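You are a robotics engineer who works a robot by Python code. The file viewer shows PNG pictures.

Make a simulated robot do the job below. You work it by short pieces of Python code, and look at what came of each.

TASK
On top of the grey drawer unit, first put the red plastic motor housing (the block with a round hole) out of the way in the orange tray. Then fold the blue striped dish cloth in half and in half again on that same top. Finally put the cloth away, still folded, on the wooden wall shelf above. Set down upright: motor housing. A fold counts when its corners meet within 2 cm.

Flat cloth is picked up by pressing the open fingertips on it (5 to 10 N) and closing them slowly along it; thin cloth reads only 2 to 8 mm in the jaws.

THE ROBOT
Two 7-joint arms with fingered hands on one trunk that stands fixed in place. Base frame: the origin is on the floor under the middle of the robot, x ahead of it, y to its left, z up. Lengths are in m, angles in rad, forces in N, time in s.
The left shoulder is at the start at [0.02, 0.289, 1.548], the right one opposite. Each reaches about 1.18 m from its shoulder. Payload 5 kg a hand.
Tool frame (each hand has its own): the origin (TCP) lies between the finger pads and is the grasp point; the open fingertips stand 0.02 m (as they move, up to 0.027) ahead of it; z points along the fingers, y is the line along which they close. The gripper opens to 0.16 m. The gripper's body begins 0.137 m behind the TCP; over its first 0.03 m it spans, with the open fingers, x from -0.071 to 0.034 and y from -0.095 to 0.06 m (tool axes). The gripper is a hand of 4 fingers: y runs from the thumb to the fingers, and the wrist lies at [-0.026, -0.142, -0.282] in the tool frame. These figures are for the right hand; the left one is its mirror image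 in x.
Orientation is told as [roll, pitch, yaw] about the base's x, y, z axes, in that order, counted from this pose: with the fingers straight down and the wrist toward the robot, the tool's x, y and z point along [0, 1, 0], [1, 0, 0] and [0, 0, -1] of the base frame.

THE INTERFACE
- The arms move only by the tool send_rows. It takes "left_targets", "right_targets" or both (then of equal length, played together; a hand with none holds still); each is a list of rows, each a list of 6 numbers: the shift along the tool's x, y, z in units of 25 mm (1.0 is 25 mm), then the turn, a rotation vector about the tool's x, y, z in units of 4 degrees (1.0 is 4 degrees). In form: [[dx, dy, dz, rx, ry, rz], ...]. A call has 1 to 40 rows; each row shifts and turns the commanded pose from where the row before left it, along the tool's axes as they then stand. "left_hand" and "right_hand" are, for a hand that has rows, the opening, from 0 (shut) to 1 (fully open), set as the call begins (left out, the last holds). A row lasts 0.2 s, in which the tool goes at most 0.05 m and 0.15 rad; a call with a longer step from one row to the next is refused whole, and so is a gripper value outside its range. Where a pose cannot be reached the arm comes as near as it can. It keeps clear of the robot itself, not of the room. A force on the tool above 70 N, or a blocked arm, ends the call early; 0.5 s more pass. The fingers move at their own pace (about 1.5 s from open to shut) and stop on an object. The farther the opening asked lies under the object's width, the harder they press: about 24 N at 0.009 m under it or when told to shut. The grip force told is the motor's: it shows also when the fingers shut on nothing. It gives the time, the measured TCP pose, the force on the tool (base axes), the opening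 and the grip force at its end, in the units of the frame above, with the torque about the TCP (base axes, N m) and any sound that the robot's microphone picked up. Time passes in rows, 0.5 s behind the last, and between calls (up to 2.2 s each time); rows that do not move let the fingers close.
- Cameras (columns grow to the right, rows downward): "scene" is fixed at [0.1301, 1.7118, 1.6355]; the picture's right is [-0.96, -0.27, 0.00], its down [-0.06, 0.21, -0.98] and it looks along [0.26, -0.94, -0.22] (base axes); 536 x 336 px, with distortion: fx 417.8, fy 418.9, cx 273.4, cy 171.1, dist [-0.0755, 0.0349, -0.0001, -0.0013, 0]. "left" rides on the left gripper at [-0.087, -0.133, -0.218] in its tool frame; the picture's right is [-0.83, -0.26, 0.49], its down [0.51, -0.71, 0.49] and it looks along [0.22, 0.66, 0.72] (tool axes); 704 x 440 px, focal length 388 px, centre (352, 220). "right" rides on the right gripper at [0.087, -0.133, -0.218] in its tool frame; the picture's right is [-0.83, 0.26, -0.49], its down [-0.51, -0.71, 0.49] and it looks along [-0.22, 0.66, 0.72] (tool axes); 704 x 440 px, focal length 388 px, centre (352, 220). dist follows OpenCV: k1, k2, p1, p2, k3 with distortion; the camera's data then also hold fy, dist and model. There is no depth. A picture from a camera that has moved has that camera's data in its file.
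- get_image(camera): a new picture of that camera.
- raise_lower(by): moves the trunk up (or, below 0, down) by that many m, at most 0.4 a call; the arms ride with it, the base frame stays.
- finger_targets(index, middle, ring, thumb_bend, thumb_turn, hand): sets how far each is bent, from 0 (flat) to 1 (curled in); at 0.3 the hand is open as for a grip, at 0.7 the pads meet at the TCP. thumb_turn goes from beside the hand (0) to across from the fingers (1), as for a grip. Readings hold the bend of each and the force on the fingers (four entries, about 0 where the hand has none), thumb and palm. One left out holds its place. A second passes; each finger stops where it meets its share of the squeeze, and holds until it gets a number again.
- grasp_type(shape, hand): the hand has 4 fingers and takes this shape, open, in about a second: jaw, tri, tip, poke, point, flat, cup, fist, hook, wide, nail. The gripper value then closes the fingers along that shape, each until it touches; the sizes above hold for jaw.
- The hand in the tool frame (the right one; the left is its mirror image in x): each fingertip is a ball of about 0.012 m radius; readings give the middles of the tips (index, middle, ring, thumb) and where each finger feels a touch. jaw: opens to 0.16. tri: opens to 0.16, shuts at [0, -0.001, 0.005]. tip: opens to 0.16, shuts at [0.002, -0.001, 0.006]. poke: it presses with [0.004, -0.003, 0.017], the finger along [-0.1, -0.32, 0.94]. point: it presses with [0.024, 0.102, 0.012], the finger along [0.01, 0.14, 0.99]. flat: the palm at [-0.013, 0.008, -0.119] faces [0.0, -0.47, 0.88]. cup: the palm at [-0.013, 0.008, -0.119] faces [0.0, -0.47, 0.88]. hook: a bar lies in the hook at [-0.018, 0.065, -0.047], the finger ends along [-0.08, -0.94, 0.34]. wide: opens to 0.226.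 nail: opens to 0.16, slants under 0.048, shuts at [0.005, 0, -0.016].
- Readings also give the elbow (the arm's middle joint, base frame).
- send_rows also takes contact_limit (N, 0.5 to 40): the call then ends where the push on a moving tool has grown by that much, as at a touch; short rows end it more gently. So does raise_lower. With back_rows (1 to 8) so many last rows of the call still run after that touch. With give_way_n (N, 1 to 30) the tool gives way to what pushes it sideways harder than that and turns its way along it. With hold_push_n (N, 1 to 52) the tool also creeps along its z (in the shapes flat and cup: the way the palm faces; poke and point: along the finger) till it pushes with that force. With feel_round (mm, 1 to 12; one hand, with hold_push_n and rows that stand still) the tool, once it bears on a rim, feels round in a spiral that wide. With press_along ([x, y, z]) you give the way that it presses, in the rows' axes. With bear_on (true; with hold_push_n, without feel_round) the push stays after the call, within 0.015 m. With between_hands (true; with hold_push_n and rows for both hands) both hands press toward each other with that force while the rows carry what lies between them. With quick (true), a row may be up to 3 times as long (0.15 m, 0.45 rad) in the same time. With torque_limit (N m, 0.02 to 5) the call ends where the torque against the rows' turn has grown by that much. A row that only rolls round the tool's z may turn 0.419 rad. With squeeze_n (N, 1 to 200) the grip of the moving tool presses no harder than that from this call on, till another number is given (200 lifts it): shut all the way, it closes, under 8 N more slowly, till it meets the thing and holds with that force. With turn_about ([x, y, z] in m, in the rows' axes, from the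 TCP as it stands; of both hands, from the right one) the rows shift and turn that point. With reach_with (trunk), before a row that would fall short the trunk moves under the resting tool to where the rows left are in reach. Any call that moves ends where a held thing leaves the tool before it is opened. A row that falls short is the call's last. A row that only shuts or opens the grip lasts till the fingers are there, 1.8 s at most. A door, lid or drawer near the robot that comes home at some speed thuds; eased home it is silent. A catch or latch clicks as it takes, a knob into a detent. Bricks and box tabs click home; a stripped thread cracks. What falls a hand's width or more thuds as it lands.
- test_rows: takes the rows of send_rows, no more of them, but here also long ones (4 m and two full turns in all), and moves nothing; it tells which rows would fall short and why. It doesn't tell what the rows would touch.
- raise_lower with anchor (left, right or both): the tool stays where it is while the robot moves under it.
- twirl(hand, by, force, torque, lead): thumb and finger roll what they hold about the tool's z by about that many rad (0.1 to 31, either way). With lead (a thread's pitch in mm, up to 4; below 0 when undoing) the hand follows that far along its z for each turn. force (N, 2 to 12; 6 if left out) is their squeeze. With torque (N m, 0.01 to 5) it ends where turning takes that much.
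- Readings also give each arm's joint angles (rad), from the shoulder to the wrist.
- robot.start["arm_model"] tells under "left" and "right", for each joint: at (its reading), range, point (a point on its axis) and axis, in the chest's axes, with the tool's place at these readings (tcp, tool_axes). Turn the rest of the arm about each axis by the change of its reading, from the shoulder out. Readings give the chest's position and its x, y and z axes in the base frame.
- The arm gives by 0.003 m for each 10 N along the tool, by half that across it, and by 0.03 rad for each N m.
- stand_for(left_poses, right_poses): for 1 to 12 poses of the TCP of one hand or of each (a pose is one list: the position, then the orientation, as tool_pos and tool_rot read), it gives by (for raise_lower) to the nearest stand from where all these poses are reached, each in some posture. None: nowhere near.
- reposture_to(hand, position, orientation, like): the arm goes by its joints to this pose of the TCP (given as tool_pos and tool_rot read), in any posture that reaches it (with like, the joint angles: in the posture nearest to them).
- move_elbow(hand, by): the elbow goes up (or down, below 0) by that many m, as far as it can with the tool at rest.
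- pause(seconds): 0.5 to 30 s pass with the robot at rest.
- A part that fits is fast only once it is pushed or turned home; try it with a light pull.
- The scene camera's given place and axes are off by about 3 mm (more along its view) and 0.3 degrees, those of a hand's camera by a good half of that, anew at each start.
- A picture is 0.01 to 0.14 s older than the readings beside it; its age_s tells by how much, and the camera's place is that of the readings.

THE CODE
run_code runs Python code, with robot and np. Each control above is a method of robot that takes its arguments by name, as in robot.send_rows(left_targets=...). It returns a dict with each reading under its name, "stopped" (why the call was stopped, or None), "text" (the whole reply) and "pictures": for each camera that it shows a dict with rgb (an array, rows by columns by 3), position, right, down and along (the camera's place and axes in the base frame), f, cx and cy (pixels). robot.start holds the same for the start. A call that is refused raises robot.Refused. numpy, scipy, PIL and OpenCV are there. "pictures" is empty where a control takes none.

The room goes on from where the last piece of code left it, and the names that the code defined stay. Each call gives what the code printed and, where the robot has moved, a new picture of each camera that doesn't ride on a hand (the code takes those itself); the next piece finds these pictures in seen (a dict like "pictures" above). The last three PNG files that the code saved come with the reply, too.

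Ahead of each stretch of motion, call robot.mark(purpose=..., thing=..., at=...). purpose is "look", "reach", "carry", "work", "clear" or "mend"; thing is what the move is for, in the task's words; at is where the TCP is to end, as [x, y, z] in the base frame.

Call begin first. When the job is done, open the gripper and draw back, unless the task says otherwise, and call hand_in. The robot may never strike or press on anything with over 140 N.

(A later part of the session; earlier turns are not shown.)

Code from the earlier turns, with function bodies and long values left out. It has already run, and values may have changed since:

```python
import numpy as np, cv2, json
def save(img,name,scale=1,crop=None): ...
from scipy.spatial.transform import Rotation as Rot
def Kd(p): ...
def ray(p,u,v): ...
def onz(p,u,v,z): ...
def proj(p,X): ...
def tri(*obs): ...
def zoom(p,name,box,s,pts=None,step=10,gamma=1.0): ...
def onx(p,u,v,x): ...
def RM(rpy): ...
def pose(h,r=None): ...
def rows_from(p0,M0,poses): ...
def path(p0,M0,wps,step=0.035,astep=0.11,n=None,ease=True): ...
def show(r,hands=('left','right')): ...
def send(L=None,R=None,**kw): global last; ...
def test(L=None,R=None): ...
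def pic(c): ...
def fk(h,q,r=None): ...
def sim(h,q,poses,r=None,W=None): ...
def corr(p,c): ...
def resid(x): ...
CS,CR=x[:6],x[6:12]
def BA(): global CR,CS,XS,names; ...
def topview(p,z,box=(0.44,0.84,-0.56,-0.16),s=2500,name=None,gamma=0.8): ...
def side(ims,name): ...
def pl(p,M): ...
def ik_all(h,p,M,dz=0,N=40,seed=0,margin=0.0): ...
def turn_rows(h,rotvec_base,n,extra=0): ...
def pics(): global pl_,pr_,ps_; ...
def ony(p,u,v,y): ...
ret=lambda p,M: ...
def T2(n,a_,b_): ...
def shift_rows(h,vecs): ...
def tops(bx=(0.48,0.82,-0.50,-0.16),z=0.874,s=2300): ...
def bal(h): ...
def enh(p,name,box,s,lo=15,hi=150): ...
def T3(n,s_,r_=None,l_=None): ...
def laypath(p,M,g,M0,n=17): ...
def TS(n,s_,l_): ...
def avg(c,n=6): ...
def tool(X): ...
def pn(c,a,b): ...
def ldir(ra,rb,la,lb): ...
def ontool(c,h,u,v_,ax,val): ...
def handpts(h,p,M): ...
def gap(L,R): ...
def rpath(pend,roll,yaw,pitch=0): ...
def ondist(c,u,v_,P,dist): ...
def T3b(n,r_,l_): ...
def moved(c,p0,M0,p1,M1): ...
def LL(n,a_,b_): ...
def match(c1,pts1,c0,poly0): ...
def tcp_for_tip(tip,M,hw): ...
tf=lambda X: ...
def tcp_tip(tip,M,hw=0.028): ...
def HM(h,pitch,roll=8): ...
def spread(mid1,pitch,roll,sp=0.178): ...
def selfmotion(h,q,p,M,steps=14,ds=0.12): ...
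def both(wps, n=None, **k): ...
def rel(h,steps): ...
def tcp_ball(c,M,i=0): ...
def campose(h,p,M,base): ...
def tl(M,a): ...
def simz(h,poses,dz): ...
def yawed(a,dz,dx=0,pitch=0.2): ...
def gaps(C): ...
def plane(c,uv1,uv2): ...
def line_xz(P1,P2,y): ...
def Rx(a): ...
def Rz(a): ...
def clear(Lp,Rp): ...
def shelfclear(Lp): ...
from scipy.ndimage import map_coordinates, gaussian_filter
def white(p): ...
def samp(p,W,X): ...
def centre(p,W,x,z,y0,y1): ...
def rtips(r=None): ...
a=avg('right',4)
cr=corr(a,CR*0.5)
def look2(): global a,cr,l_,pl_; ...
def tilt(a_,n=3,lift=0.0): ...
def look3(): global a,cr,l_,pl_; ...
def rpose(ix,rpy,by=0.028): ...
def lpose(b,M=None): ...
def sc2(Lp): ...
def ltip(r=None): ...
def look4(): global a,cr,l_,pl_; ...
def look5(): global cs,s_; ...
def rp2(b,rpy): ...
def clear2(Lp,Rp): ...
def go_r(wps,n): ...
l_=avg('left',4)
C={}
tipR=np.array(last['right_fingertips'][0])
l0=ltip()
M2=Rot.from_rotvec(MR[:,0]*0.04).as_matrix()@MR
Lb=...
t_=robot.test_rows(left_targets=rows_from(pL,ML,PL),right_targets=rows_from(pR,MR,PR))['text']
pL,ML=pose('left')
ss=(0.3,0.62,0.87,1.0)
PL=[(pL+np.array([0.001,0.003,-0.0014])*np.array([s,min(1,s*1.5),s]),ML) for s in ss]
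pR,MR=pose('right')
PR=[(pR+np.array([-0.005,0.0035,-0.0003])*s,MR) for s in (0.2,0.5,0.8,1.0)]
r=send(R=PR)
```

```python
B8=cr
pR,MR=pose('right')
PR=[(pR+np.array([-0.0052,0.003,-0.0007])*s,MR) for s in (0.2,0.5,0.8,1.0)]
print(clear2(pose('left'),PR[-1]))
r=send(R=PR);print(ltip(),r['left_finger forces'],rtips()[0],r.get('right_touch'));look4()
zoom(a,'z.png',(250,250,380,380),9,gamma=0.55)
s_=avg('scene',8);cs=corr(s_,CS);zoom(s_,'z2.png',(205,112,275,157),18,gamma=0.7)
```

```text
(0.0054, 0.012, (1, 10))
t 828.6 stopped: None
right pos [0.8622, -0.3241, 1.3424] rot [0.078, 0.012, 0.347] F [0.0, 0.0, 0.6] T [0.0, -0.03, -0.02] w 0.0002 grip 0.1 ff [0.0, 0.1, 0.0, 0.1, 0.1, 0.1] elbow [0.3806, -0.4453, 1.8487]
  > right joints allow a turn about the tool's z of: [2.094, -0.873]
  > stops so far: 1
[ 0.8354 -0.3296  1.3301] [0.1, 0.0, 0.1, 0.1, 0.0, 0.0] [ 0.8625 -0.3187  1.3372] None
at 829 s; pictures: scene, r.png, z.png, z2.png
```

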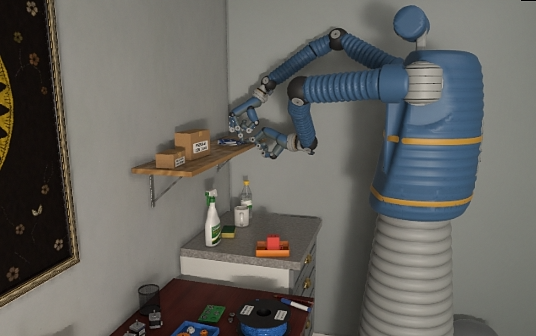

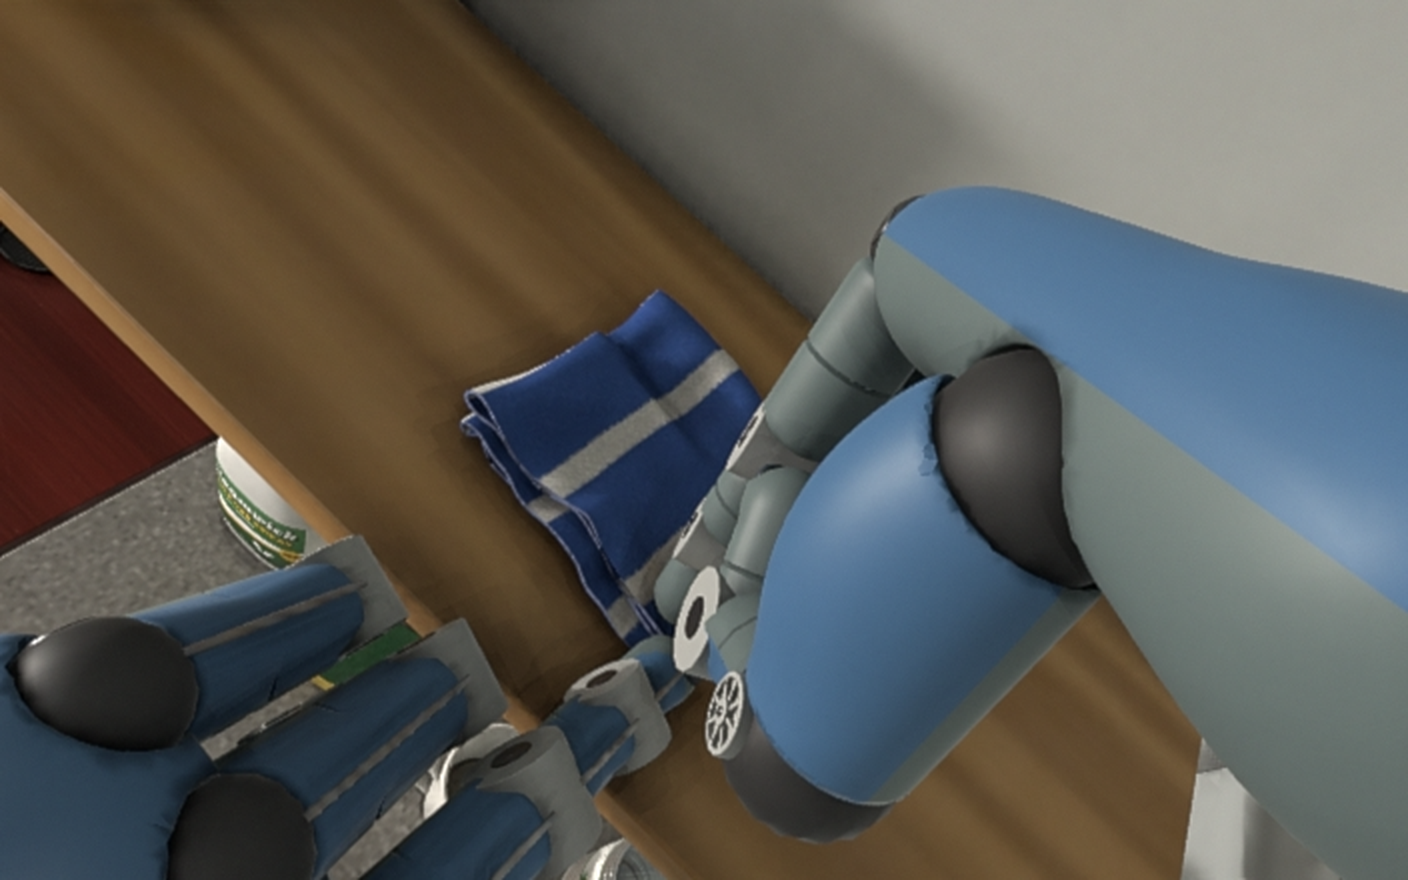

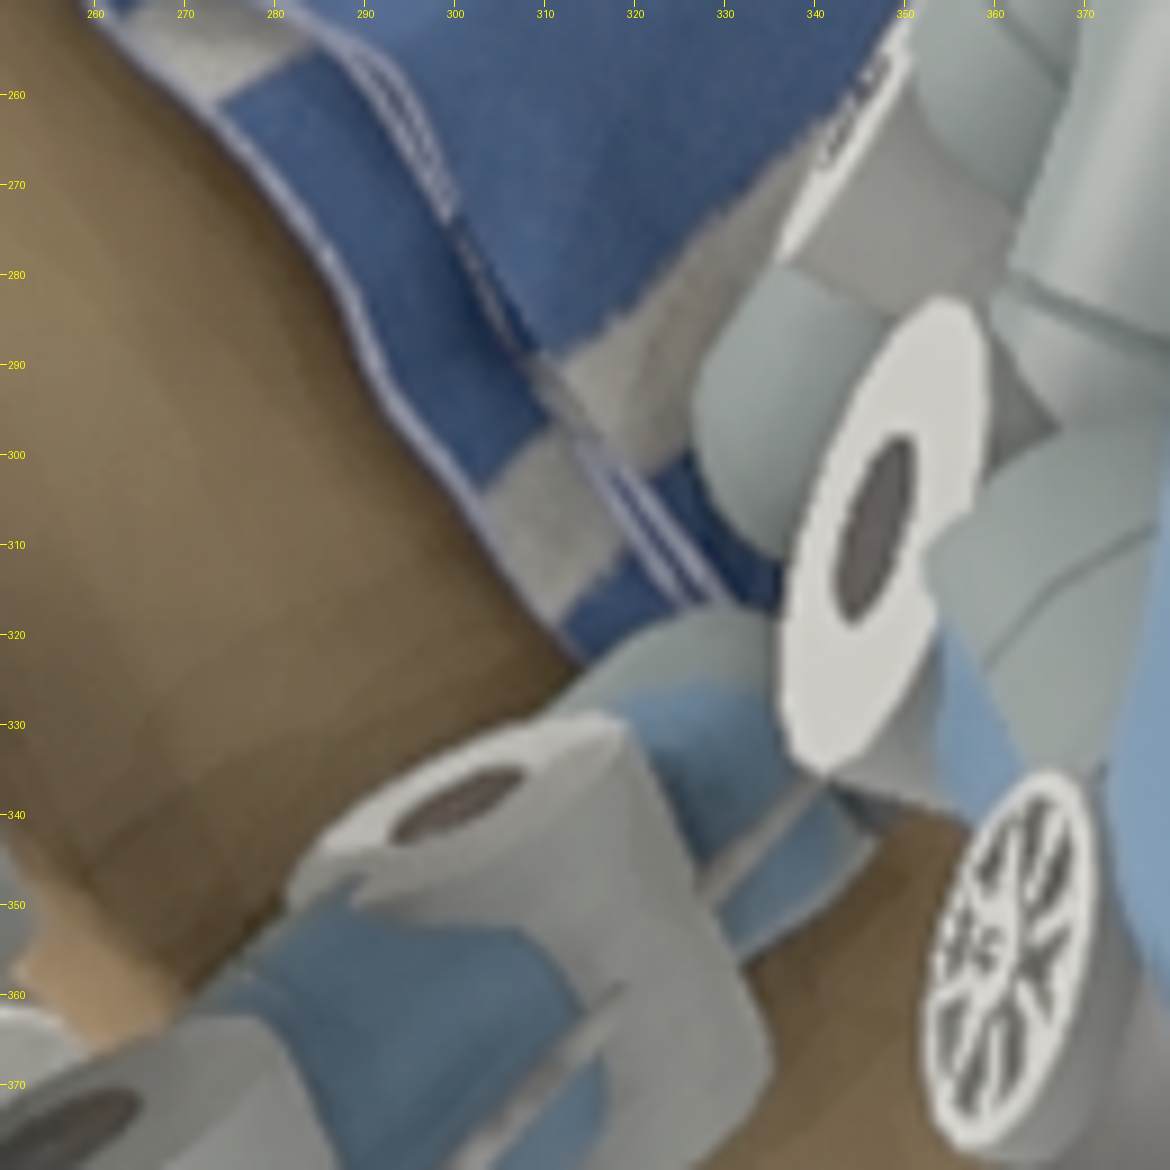

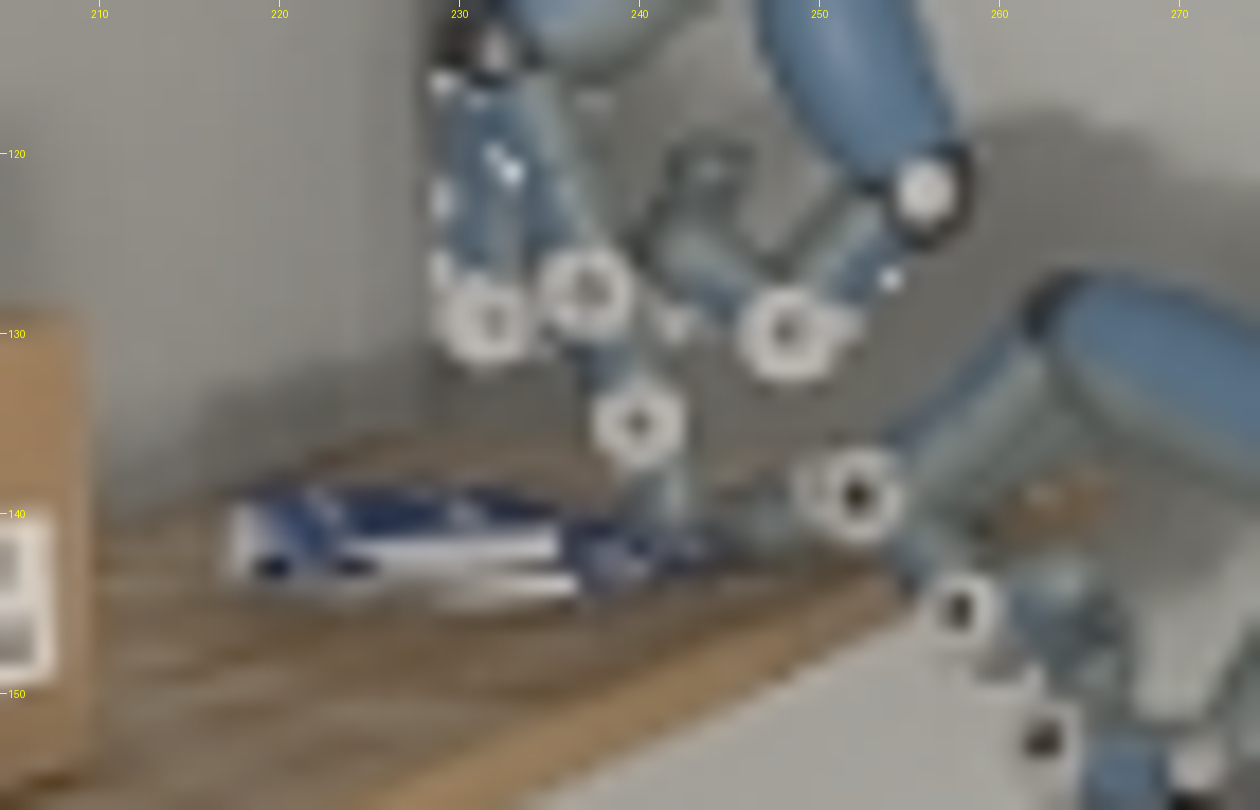

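```python
pR,MR=pose('right');pL,ML=pose('left')
gR=np.array([0.880,-0.352,1.395]);gL=pL+np.array([-0.045,0.022,0.075])
robot.mark(purpose='clear',thing='dish cloth',at=[float(x) for x in gR])
PR=[(pR+np.array(d),MR) for d in ((0,0,0.0015),(0,0,0.005),(0.0005,0,0.012),(0.003,-0.002,0.024))]
PR+=path(PR[-1][0],MR,[(gR,MR)],n=4,ease=False)
print([clear2((pL,ML),x) for x in PR])
r=send(R=PR)
if r['stopped'] and 'held thing left' in r['stopped']:
    p,M=pose('right');r=send(R=path(p,M,[(p+np.array([0.002,0,0.012]),MR),(gR,MR)],n=6))
if r['stopped'] is None:
    PL=[(pL+np.array(d),ML) for d in ((-0.002,0,0.0005),(-0.007,0,0.0015),(-0.015,0,0.005),(-0.025,0.002,0.014))]
    gL=pL+np.array([-0.085,0.03,0.075])
    PL+=path(PL[-1][0],ML,[(pL+np.array([-0.055,0.012,0.04]),ML),(gL,ML)],n=5,ease=False)
    print([clear2(x,pose('right')) for x in PL])
    t_=robot.test_rows(left_targets=rows_from(pL,ML,PL))['text'];print(t_)
print(rtips()[0]);look4()
```

```text
[(0.0053, 0.013, (1, 10)), (0.0066, 0.016, (1, 10)), (0.0104, 0.02, (1, 0)), (0.0195, 0.023, (1, 0)), (0.0265, 0.027, (1, 0)), (0.0346, 0.033, (1, 0)), (0.0432, 0.04, (1, 0)), (0.0523, 0.048, (1, 0))]
t 830.7 stopped: None
right pos [0.8792, -0.3515, 1.3959] rot [0.08, 0.013, 0.35] F [1.0, -1.1, -0.1] T [0.01, 0.0, -0.01] w 0.0002 grip 0.0 ff [0.0, 0.0, 0.0, 0.1, 0.0, 0.0] elbow [0.3724, -0.4491, 1.8576]
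  > right joints allow a turn about the tool's z of: [1.92, -0.698]
  > stops so far: 1
[(0.0532, 0.049, (1, 0)), (0.0554, 0.053, (1, 0)), (0.0583, 0.058, (1, 0)), (0.0607, 0.065, (1, 0)), (0.0681, 0.076, (1, 0)), (0.0775, 0.082, (1, 10)), (0.0882, 0.084, (1, 12)), (0.1001, 0.088, (1, 12)), (0.1129, 0.094, (1, 12))]
every row is in reach
left fingertips at the last pose, as now bent (base frame): [[0.75, -0.298, 1.406], [0.641, -0.232, 1.393], [0.635, -0.203, 1.407], [0.641, -0.257, 1.381]]
[ 0.8795 -0.346   1.3908]
at 831 s; pictures: scene, l.png, r.png, z.png
```

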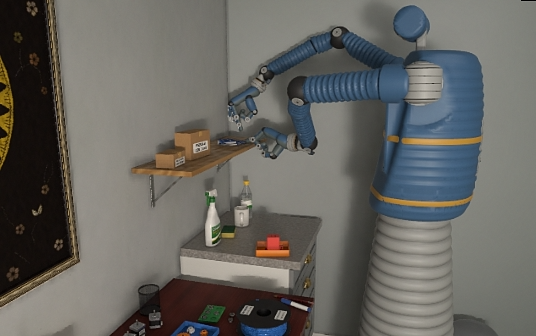

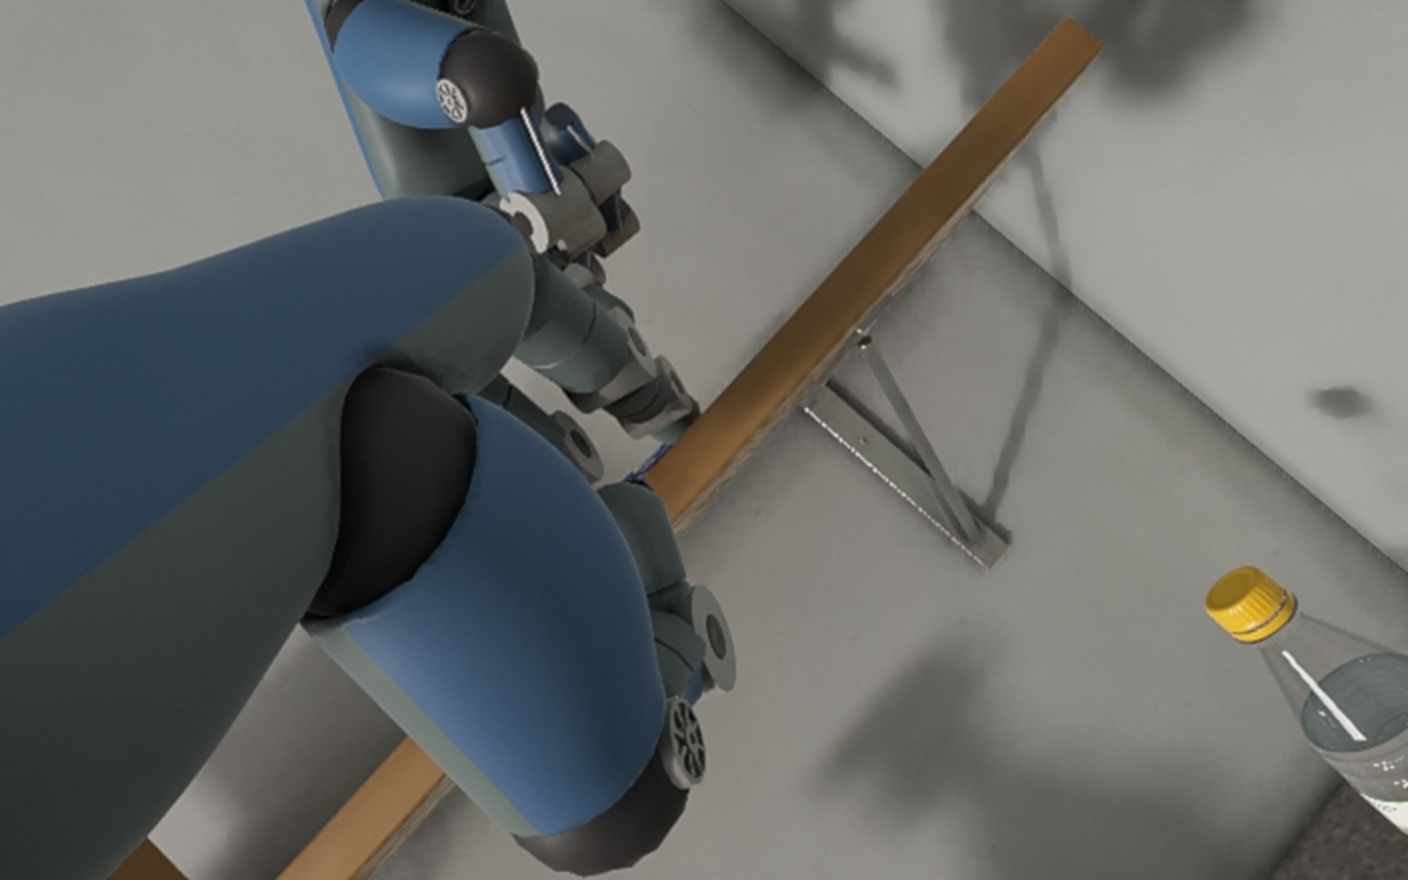

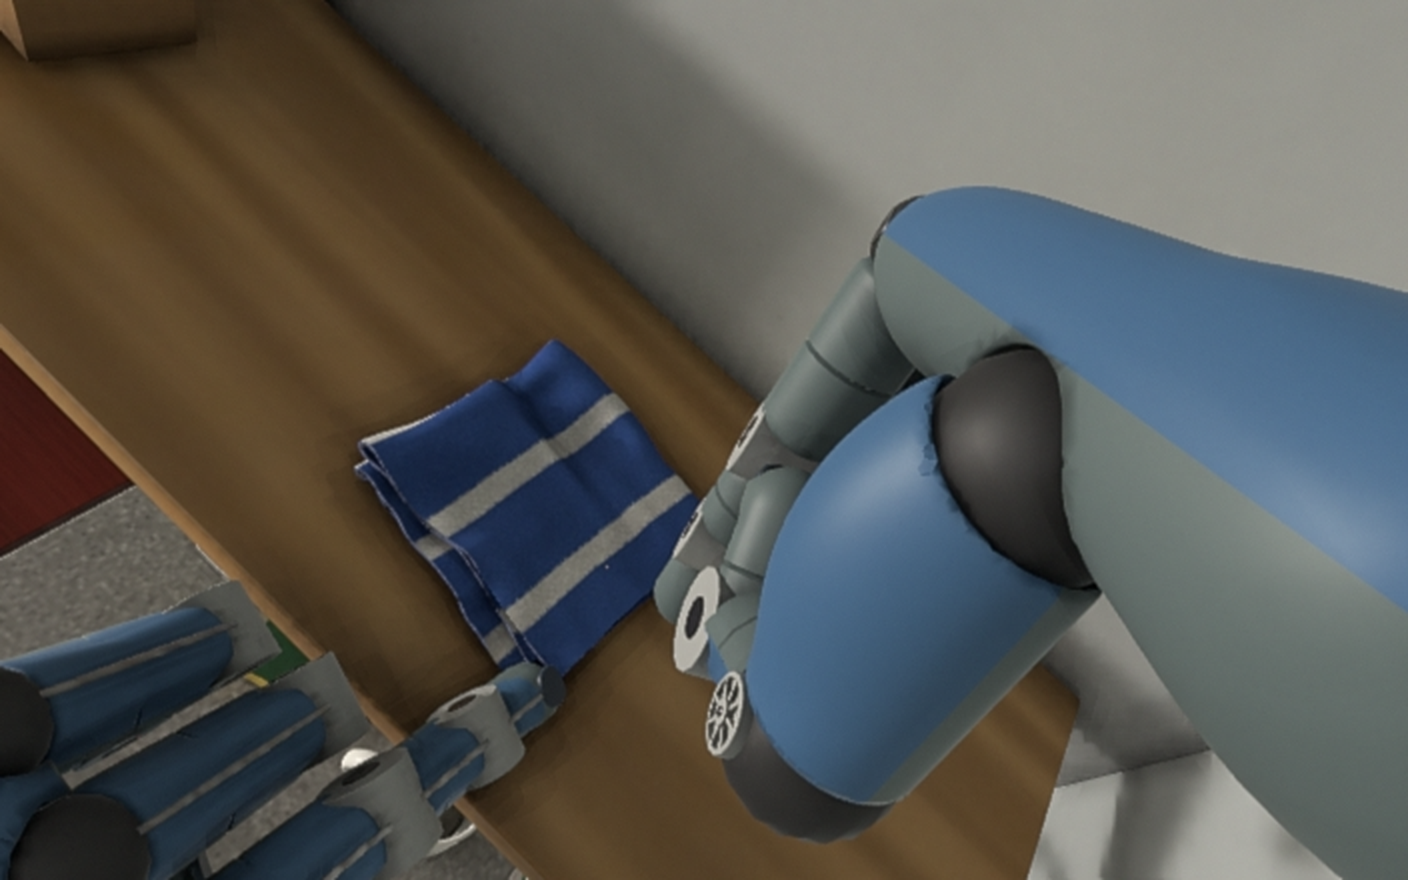

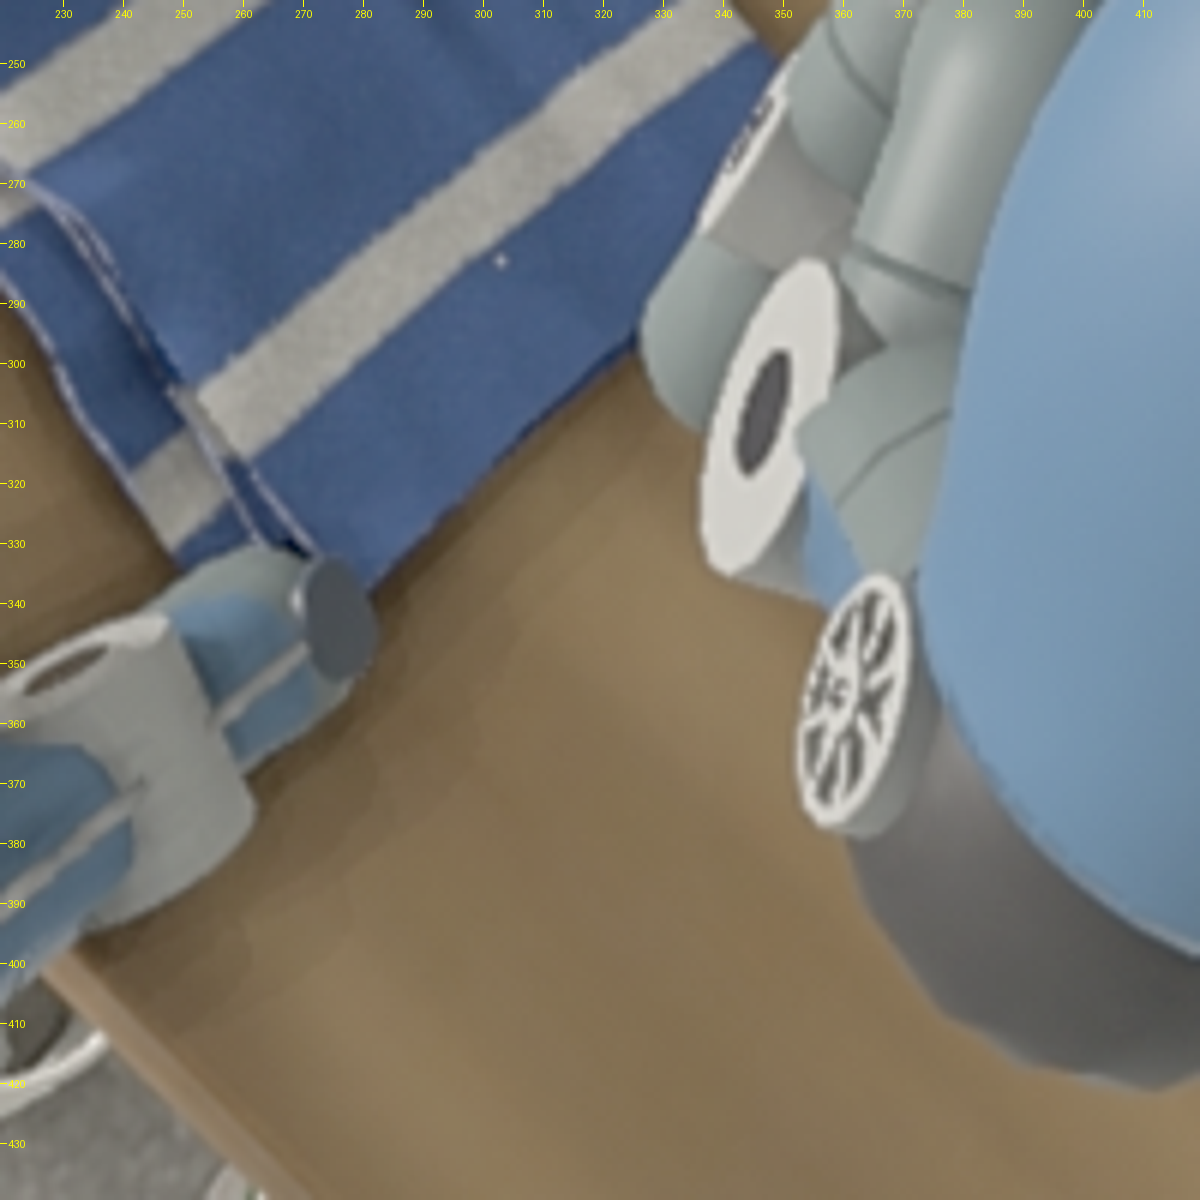

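```python
robot.mark(purpose='clear',thing='dish cloth',at=[float(x) for x in gL])
r=send(L=PL)
if r['stopped'] and 'held thing left' in r['stopped']:
    p,M=pose('left');P=path(p,M,[(p+np.array([-0.025,0.003,0.018]),ML),(gL,ML)],n=7)
    t_=robot.test_rows(left_targets=rows_from(p,M,P))['text']
    if t_.startswith('every row'): r=send(L=P)
K=np.array([[0.845,-0.328,1.325]])
look3()
```

```text
t 831.9 stopped: stopped in row 4 (left hand): the held thing left the tool; the commanded pose is now the measured one
left pos [0.7723, -0.2822, 1.2743] rot [0.441, -0.798, -0.608] F [0.1, 0.2, -0.2] T [0.0, 0.01, 0.0] w 0.1046 grip 0.1 ff [0.0, 0.0, 0.0, 0.0, 0.0, 0.1] elbow [0.4452, 0.1425, 1.609]
  > left joints allow a turn about the tool's z of: [1.396, -0.873]
  > stops so far: 1
  > stopped in row 4 (left hand): the held thing left the tool; the commanded pose is now the measured one
t 833.9 stopped: None
left pos [0.6947, -0.2513, 1.3458] rot [0.441, -0.798, -0.608] F [-0.6, -0.7, -0.5] T [-0.02, 0.0, 0.01] w 0.1046 grip 0.1 ff [0.1, 0.0, 0.0, 0.1, 0.0, 0.0] elbow [0.4476, 0.1758, 1.6718]
  > left joints allow a turn about the tool's z of: [1.745, -1.047]
  > stops so far: 1
at 834 s; pictures: scene, r.png, z.png, z3.png
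```

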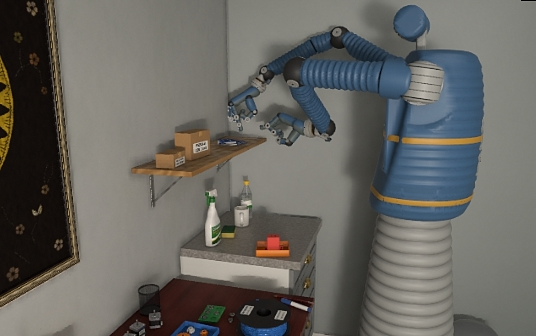

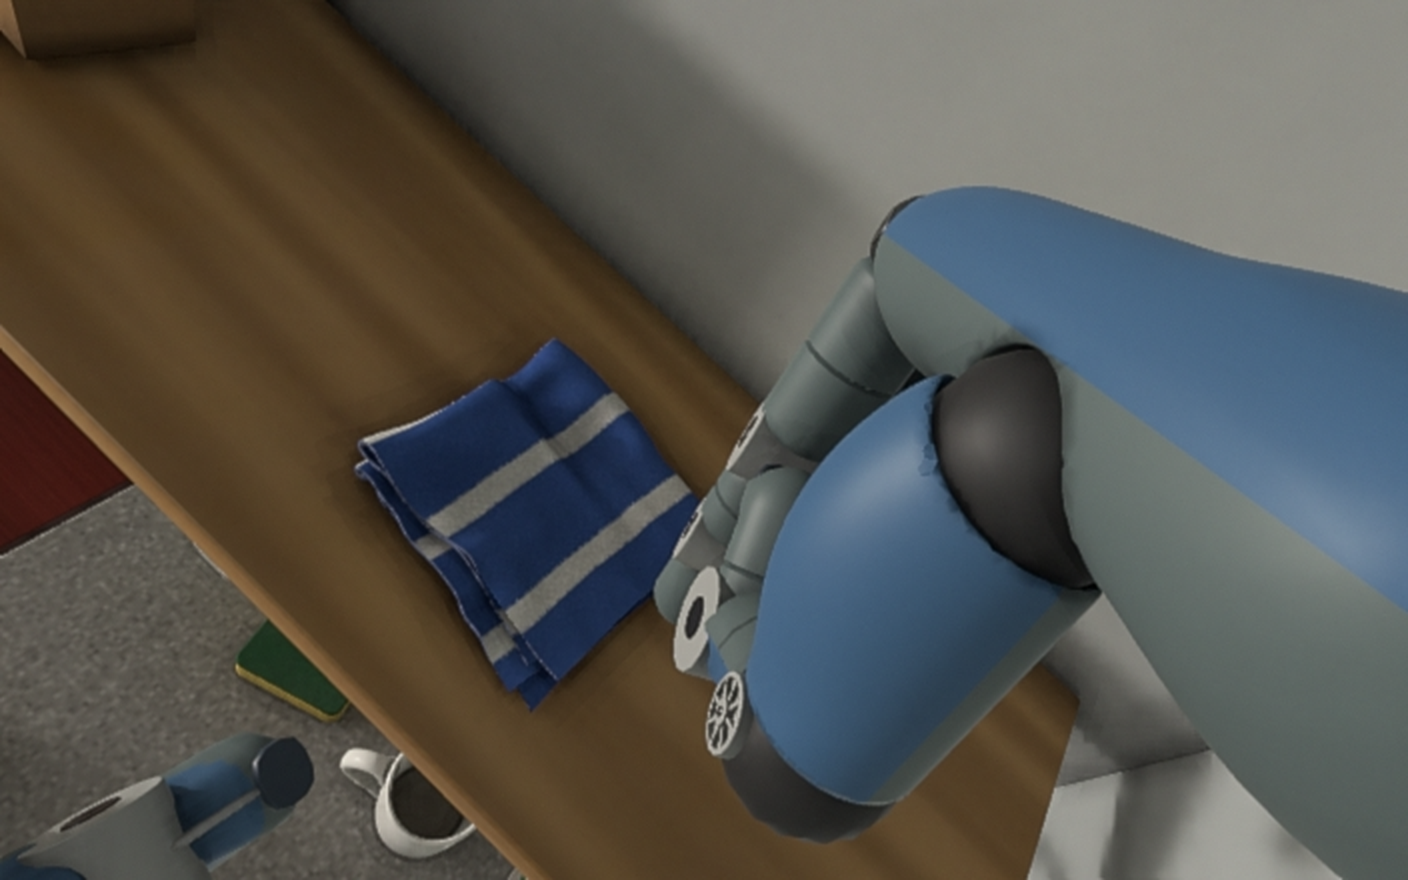

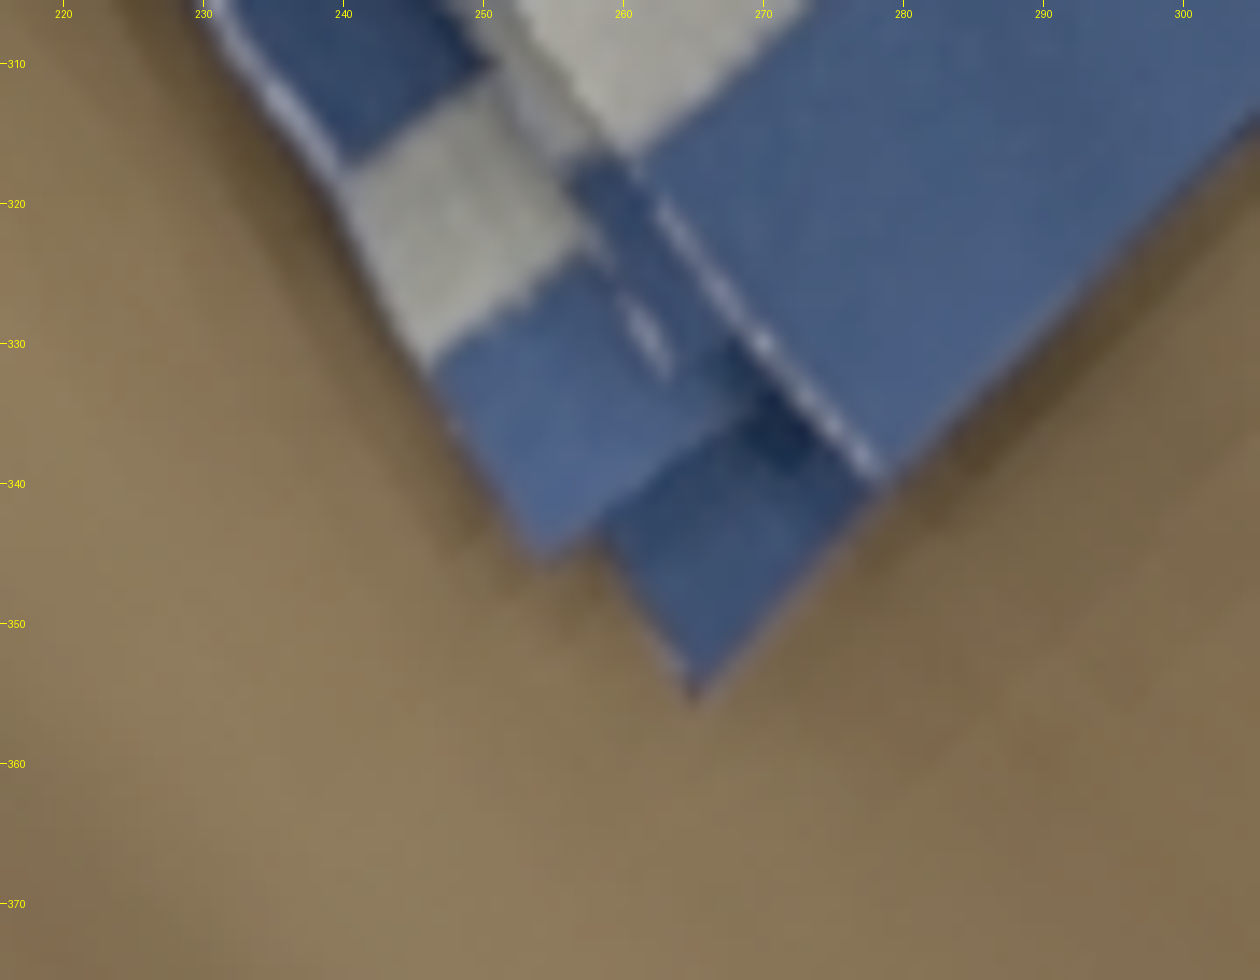

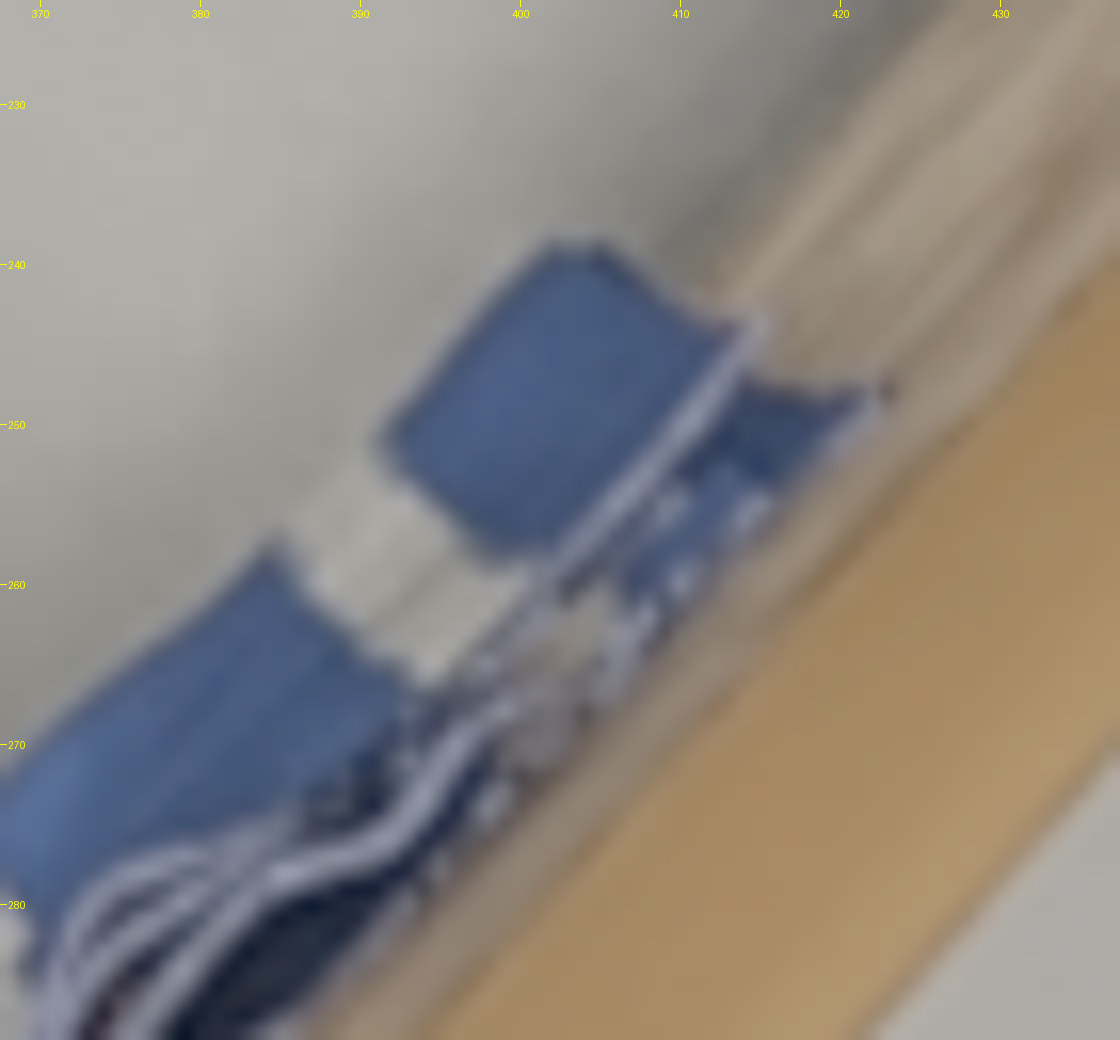

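```python
C={}
C['C1']=T2('C1',(279,340.5),(415.7,242.8))
C['C2']=T2('C2',(264,333.5),(410.3,253.8))
C['C3']=T2('C3',(254,346.7),(415.5,254.3))
C['C4']=T2('C4',(265.3,356.3),(423.5,247.3))
gaps(C)
zoom(a,'z.png',(165,205,215,255),16,gamma=0.6)
u,v=proj(l_,np.array([0.855,-0.22,1.333]))[0];print(u,v);zoom(l_,'z3.png',(int(u)-30,int(v)-30,int(u)+30,int(v)+30),14,gamma=0.6)
```

```text
C1 [ 0.8515 -0.3352  1.3277] [0.0007, 0.0007]
C2 [ 0.8487 -0.3225  1.3244] [0.0001, 0.0001]
C3 [ 0.8374 -0.3242  1.321 ] [0.0003, 0.0003]
C4 [ 0.8388 -0.3355  1.3195] [0.0004, 0.0004]
C1 C2 [ 0.0028 -0.0127  0.0033] 2D 0.0130 3D 0.0134
C1 C3 [ 0.0141 -0.011   0.0067] 2D 0.0178 3D 0.0190
C1 C4 [0.0127 0.0003 0.0082] 2D 0.0127 3D 0.0152
C2 C3 [0.0112 0.0017 0.0034] 2D 0.0114 3D 0.0118
C2 C4 [0.0099 0.013  0.0049] 2D 0.0163 3D 0.0171
C3 C4 [-0.0013  0.0113  0.0015] 2D 0.0114 3D 0.0115
340.57224770275354 319.26988518949594
at 834 s; pictures: z.png, z3.png
```

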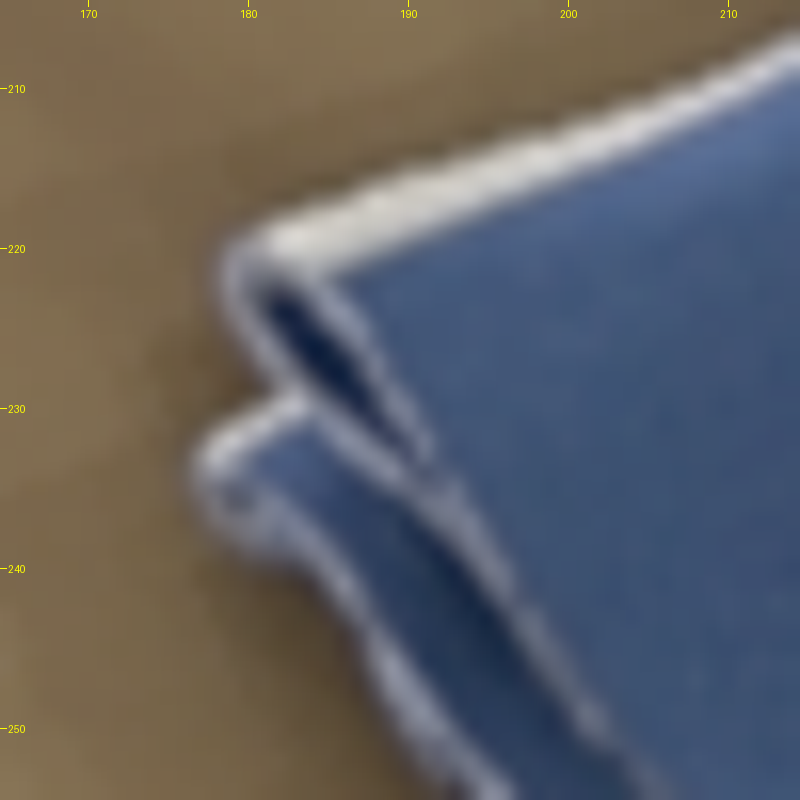

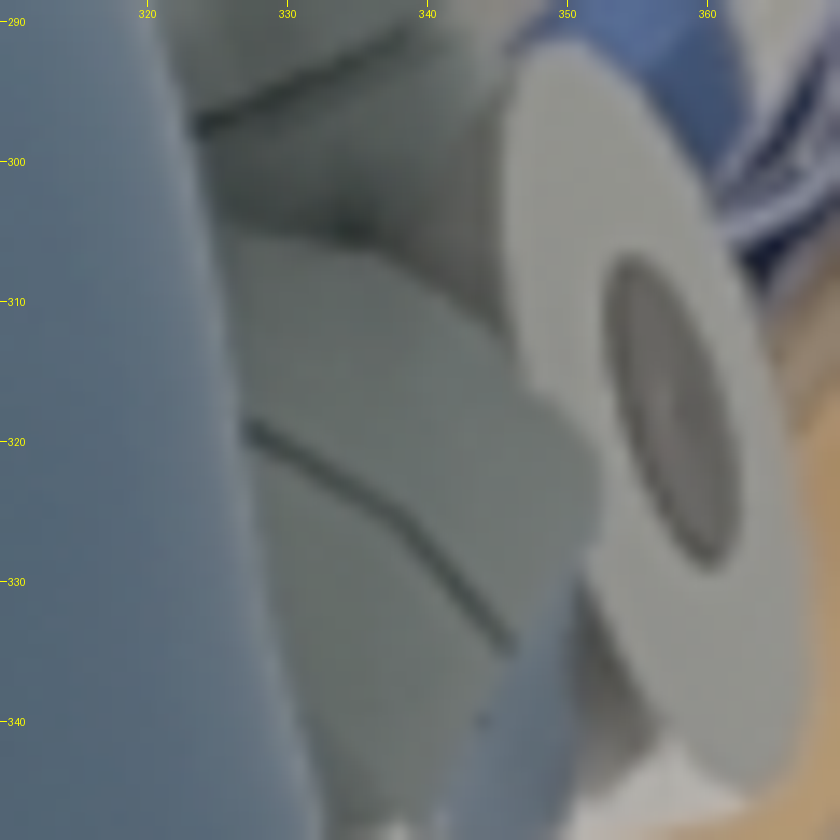

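```python
FL=onz(cr,179,221,1.338);FR=onz(cr,177,234,1.326);print(FL,FR,np.linalg.norm(FL-FR))
a0=avg('right',10);l0_=avg('left',10)
r=robot.pause(seconds=8);last=r
a1=avg('right',10);l1_=avg('left',10)
def shift(A,B,c,w=7):
    f=lambda im: cv2.GaussianBlur(im['rgb'].astype(np.float32).sum(2)/im['rgb'].astype(np.float32).sum(2).mean(),(0,0),0.7)
    fa,fb=f(A),f(B);u,v=c
    yy,xx=np.mgrid[v-w:v+w+1,u-w:u+w+1].astype(float)
    pa=map_coordinates(fa,[yy,xx],order=3);pa=(pa-pa.mean())/pa.std()
    from scipy.optimize import minimize
    def e(d):
        pb=map_coordinates(fb,[yy+d[1],xx+d[0]],order=3);pb=(pb-pb.mean())/pb.std();return ((pa-pb)**2).mean()
    return np.round(minimize(e,[0,0],method='Nelder-Mead',options=dict(initial_simplex=[[0,0],[.5,0],[0,.5]],xatol=.02)).x,2)
for nm,c in (('C1',(281,336)),('top stripe',(262,313)),('C3',(252,345)),('C4',(266,354)),('low stripe',(243,328)),('box',(97,20))): print(nm,shift(a0,a1,c))
zoom(a1,'z.png',(235,305,300,365),18,gamma=0.6)
```

```text
[ 0.8598 -0.2142  1.338 ] [ 0.8563 -0.2176  1.326 ] 0.012956049991873865
C1 [ 0.07 -0.11]
top stripe [ 0.05 -0.16]
C3 [ 0.03 -0.02]
C4 [-0.17  0.07]
low stripe [ 0.09 -0.1 ]
box [0.2  0.09]
at 842 s; pictures: scene, z.png
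```

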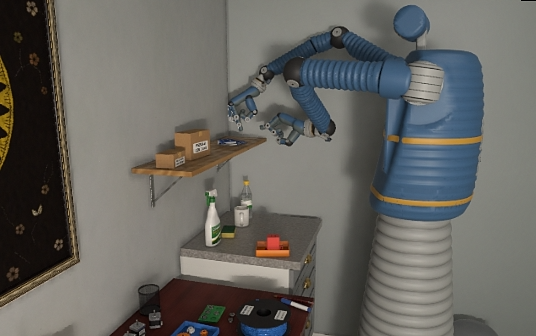

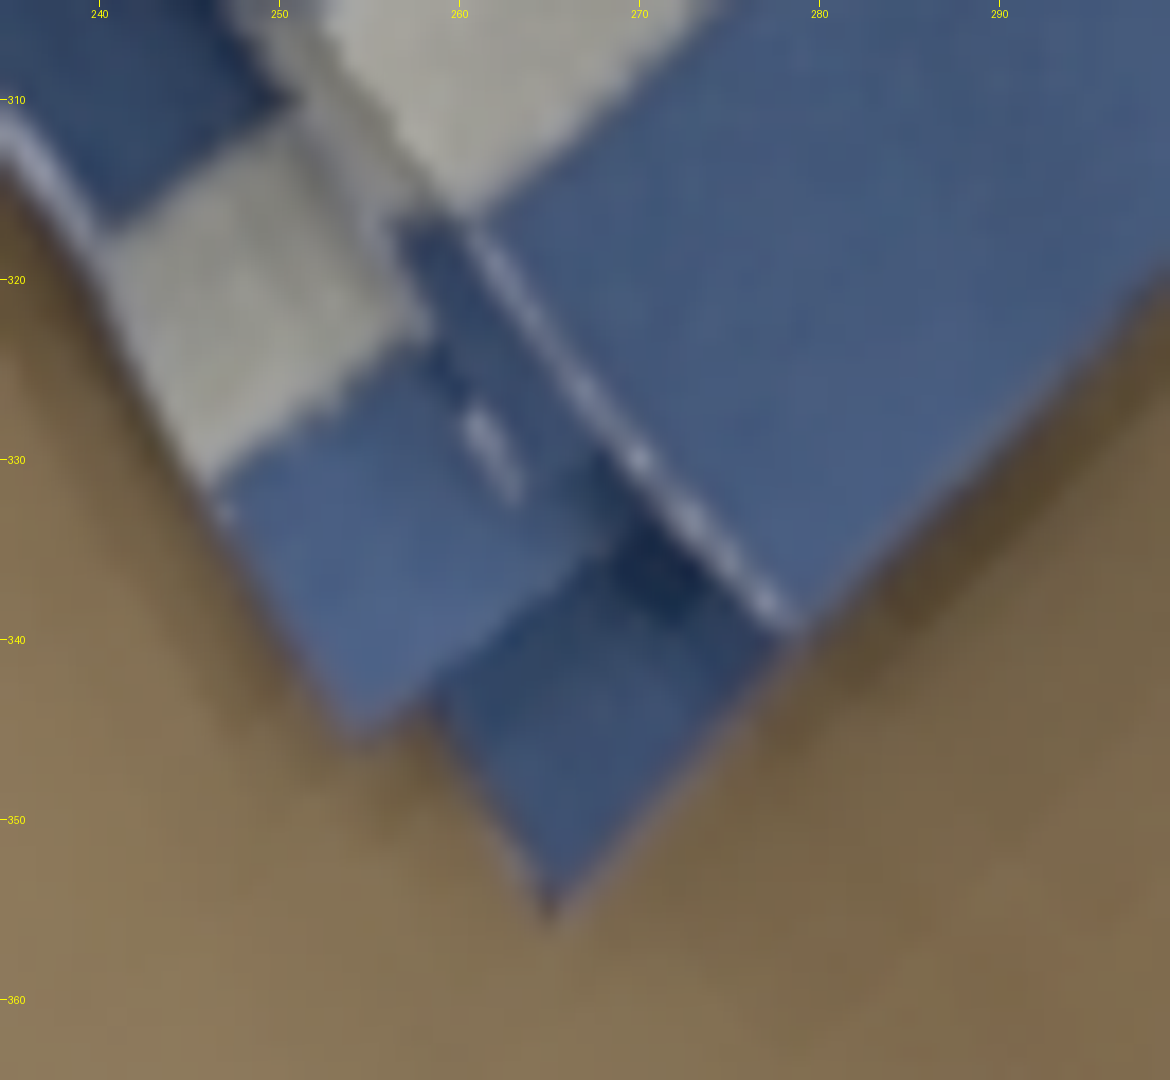

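```python
pL,ML=pose('left'); pR,MR=pose('right')
print(pL,pR)
import inspect
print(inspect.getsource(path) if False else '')
TL=(np.array([0.62,0.10,1.36]),RM([0,-0.4,0]))
TR=(np.array([0.68,-0.38,1.45]),RM([0,0,0]))
Lp=path(pL,ML,[TL],n=14)
Rp=path(pR,MR,[TR],n=14)
print(len(Lp),len(Rp))
t=test(L=Lp,R=Rp)
print(t if isinstance(t,str) else (t['text'] if t is not None else None))
for a,b in zip(Lp,Rp):
    print(np.round(a[0],3),np.round(b[0],3),clear2(a,b))
print(clear2((pL,ML),(pR,MR)))
```

```text
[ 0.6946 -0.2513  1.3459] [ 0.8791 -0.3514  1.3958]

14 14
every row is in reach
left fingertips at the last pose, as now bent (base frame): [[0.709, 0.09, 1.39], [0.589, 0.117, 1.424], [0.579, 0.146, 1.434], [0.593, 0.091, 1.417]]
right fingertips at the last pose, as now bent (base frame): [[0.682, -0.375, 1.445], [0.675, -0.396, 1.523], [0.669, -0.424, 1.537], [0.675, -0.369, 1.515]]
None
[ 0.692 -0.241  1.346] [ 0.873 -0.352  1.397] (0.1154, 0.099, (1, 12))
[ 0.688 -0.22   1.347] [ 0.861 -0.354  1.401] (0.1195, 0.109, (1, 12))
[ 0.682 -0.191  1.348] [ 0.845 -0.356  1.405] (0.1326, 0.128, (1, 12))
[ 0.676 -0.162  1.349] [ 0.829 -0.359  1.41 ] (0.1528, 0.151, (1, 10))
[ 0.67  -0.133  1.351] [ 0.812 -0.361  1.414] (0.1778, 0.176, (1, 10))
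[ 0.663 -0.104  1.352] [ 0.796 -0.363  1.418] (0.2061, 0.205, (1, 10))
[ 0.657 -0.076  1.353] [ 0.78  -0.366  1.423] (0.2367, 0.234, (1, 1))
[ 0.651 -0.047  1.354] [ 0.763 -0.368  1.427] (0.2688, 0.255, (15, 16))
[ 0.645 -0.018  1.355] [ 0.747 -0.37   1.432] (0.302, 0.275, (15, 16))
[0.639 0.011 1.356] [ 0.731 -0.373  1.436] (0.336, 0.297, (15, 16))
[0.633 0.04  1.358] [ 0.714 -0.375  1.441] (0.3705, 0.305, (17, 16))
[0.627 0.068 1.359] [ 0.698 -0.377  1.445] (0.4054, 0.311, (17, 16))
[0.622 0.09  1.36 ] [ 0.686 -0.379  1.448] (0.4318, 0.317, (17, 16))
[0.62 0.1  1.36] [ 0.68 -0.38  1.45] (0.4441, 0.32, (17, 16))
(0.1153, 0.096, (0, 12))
at 842 s; pictures: scene
```

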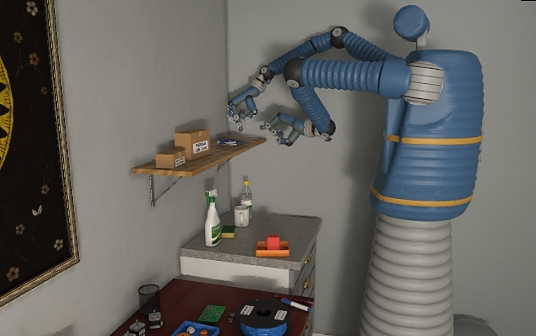

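```python
robot.mark(purpose='clear',thing='dish cloth',at=[0.68,-0.38,1.45])
r=send(L=Lp,R=Rp)
print(last['stopped'])
if last['stopped'] is None:
    r=robot.grasp_type(shape='jaw',hand='right'); last=r
    print(r['stopped'])
    r=robot.grasp_type(shape='jaw',hand='left'); last=r
    print(r['stopped'])
print(last['text'])
```

```text
t 845.4 stopped: None
left pos [0.6217, 0.1013, 1.3604] rot [-0.003, -0.396, -0.001] F [0.4, -0.8, -0.7] T [-0.03, -0.02, -0.01] w 0.1046 grip 0.1 ff [0.1, 0.0, 0.0, 0.1, 0.0, 0.1] elbow [0.398, 0.5096, 1.7271]
right pos [0.6809, -0.3805, 1.4488] rot [0.003, 0.0, -0.001] F [1.1, -0.3, 0.4] T [-0.03, 0.03, 0.0] w 0.0002 grip 0.0 ff [0.1, 0.0, 0.0, 0.1, 0.0, 0.1] elbow [0.2247, -0.39, 2.0187]
  > left joints allow a turn about the tool's z of: [4.712, -4.887]
  > right joints allow a turn about the tool's z of: [0.698, -3.316]
  > stops so far: 1
None
None
None
time_s: 847.5
left_tool_pos: [0.6222, 0.1013, 1.3613]
left_tool_rot: [-0.001, -0.396, -0.003]
left_force: [0.2, -0.7, 0.1]
left_wrist_torque: [0.02, -0.01, -0.02]
left_width: 0.1504
left_finger_force: 0.0
left_shape: jaw
left_bend: [0.3, 0.35, 0.37, 0.33, 0.97]
left_finger forces: [0.0, 0.1, 0.0, 0.1, 0.0, 0.0]
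left_fingertips: [[-0.0112, 0.0918, 0.0051], [0.0202, 0.0835, 0.0079], [0.0478, 0.0792, 0.0032], [-0.0011, -0.0879, 0.0057]]
left_joint angles: [1.855, 0.59, 1.101, 2.367, 0.487, 1.51, -1.162]
left_elbow: [0.3977, 0.5122, 1.7255]
right_tool_pos: [0.6802, -0.3801, 1.4492]
right_tool_rot: [0.003, -0.001, -0.003]
right_force: [0.0, 0.9, -0.2]
right_wrist_torque: [0.01, 0.0, 0.0]
right_width: 0.157
right_finger_force: 0.1
right_shape: jaw
right_bend: [0.3, 0.3, 0.3, 0.29, 0.98]
right_finger forces: [0.0, 0.0, 0.0, 0.1, 0.0, 0.0]
right_fingertips: [[0.0107, 0.092, 0.0054], [-0.0205, 0.0932, 0.0057], [-0.0488, 0.0931, 0.0012], [-0.0009, -0.0926, 0.003]]
right_joint angles: [2.738, 0.209, -0.124, 1.984, 0.072, -0.089, -0.312]
right_elbow: [0.2225, -0.3827, 2.0161]
trunk travel left (down, up): [-0.633, 0.057]
chest position: [0.0123, -0.0018, 1.631]
chest axes: [[1.0, 0.0, -0.0071], [0.0, 1.0, 0.0007], [0.0071, -0.0007, 1.0]]
stops so far: 1
at 848 s; pictures: scene
```

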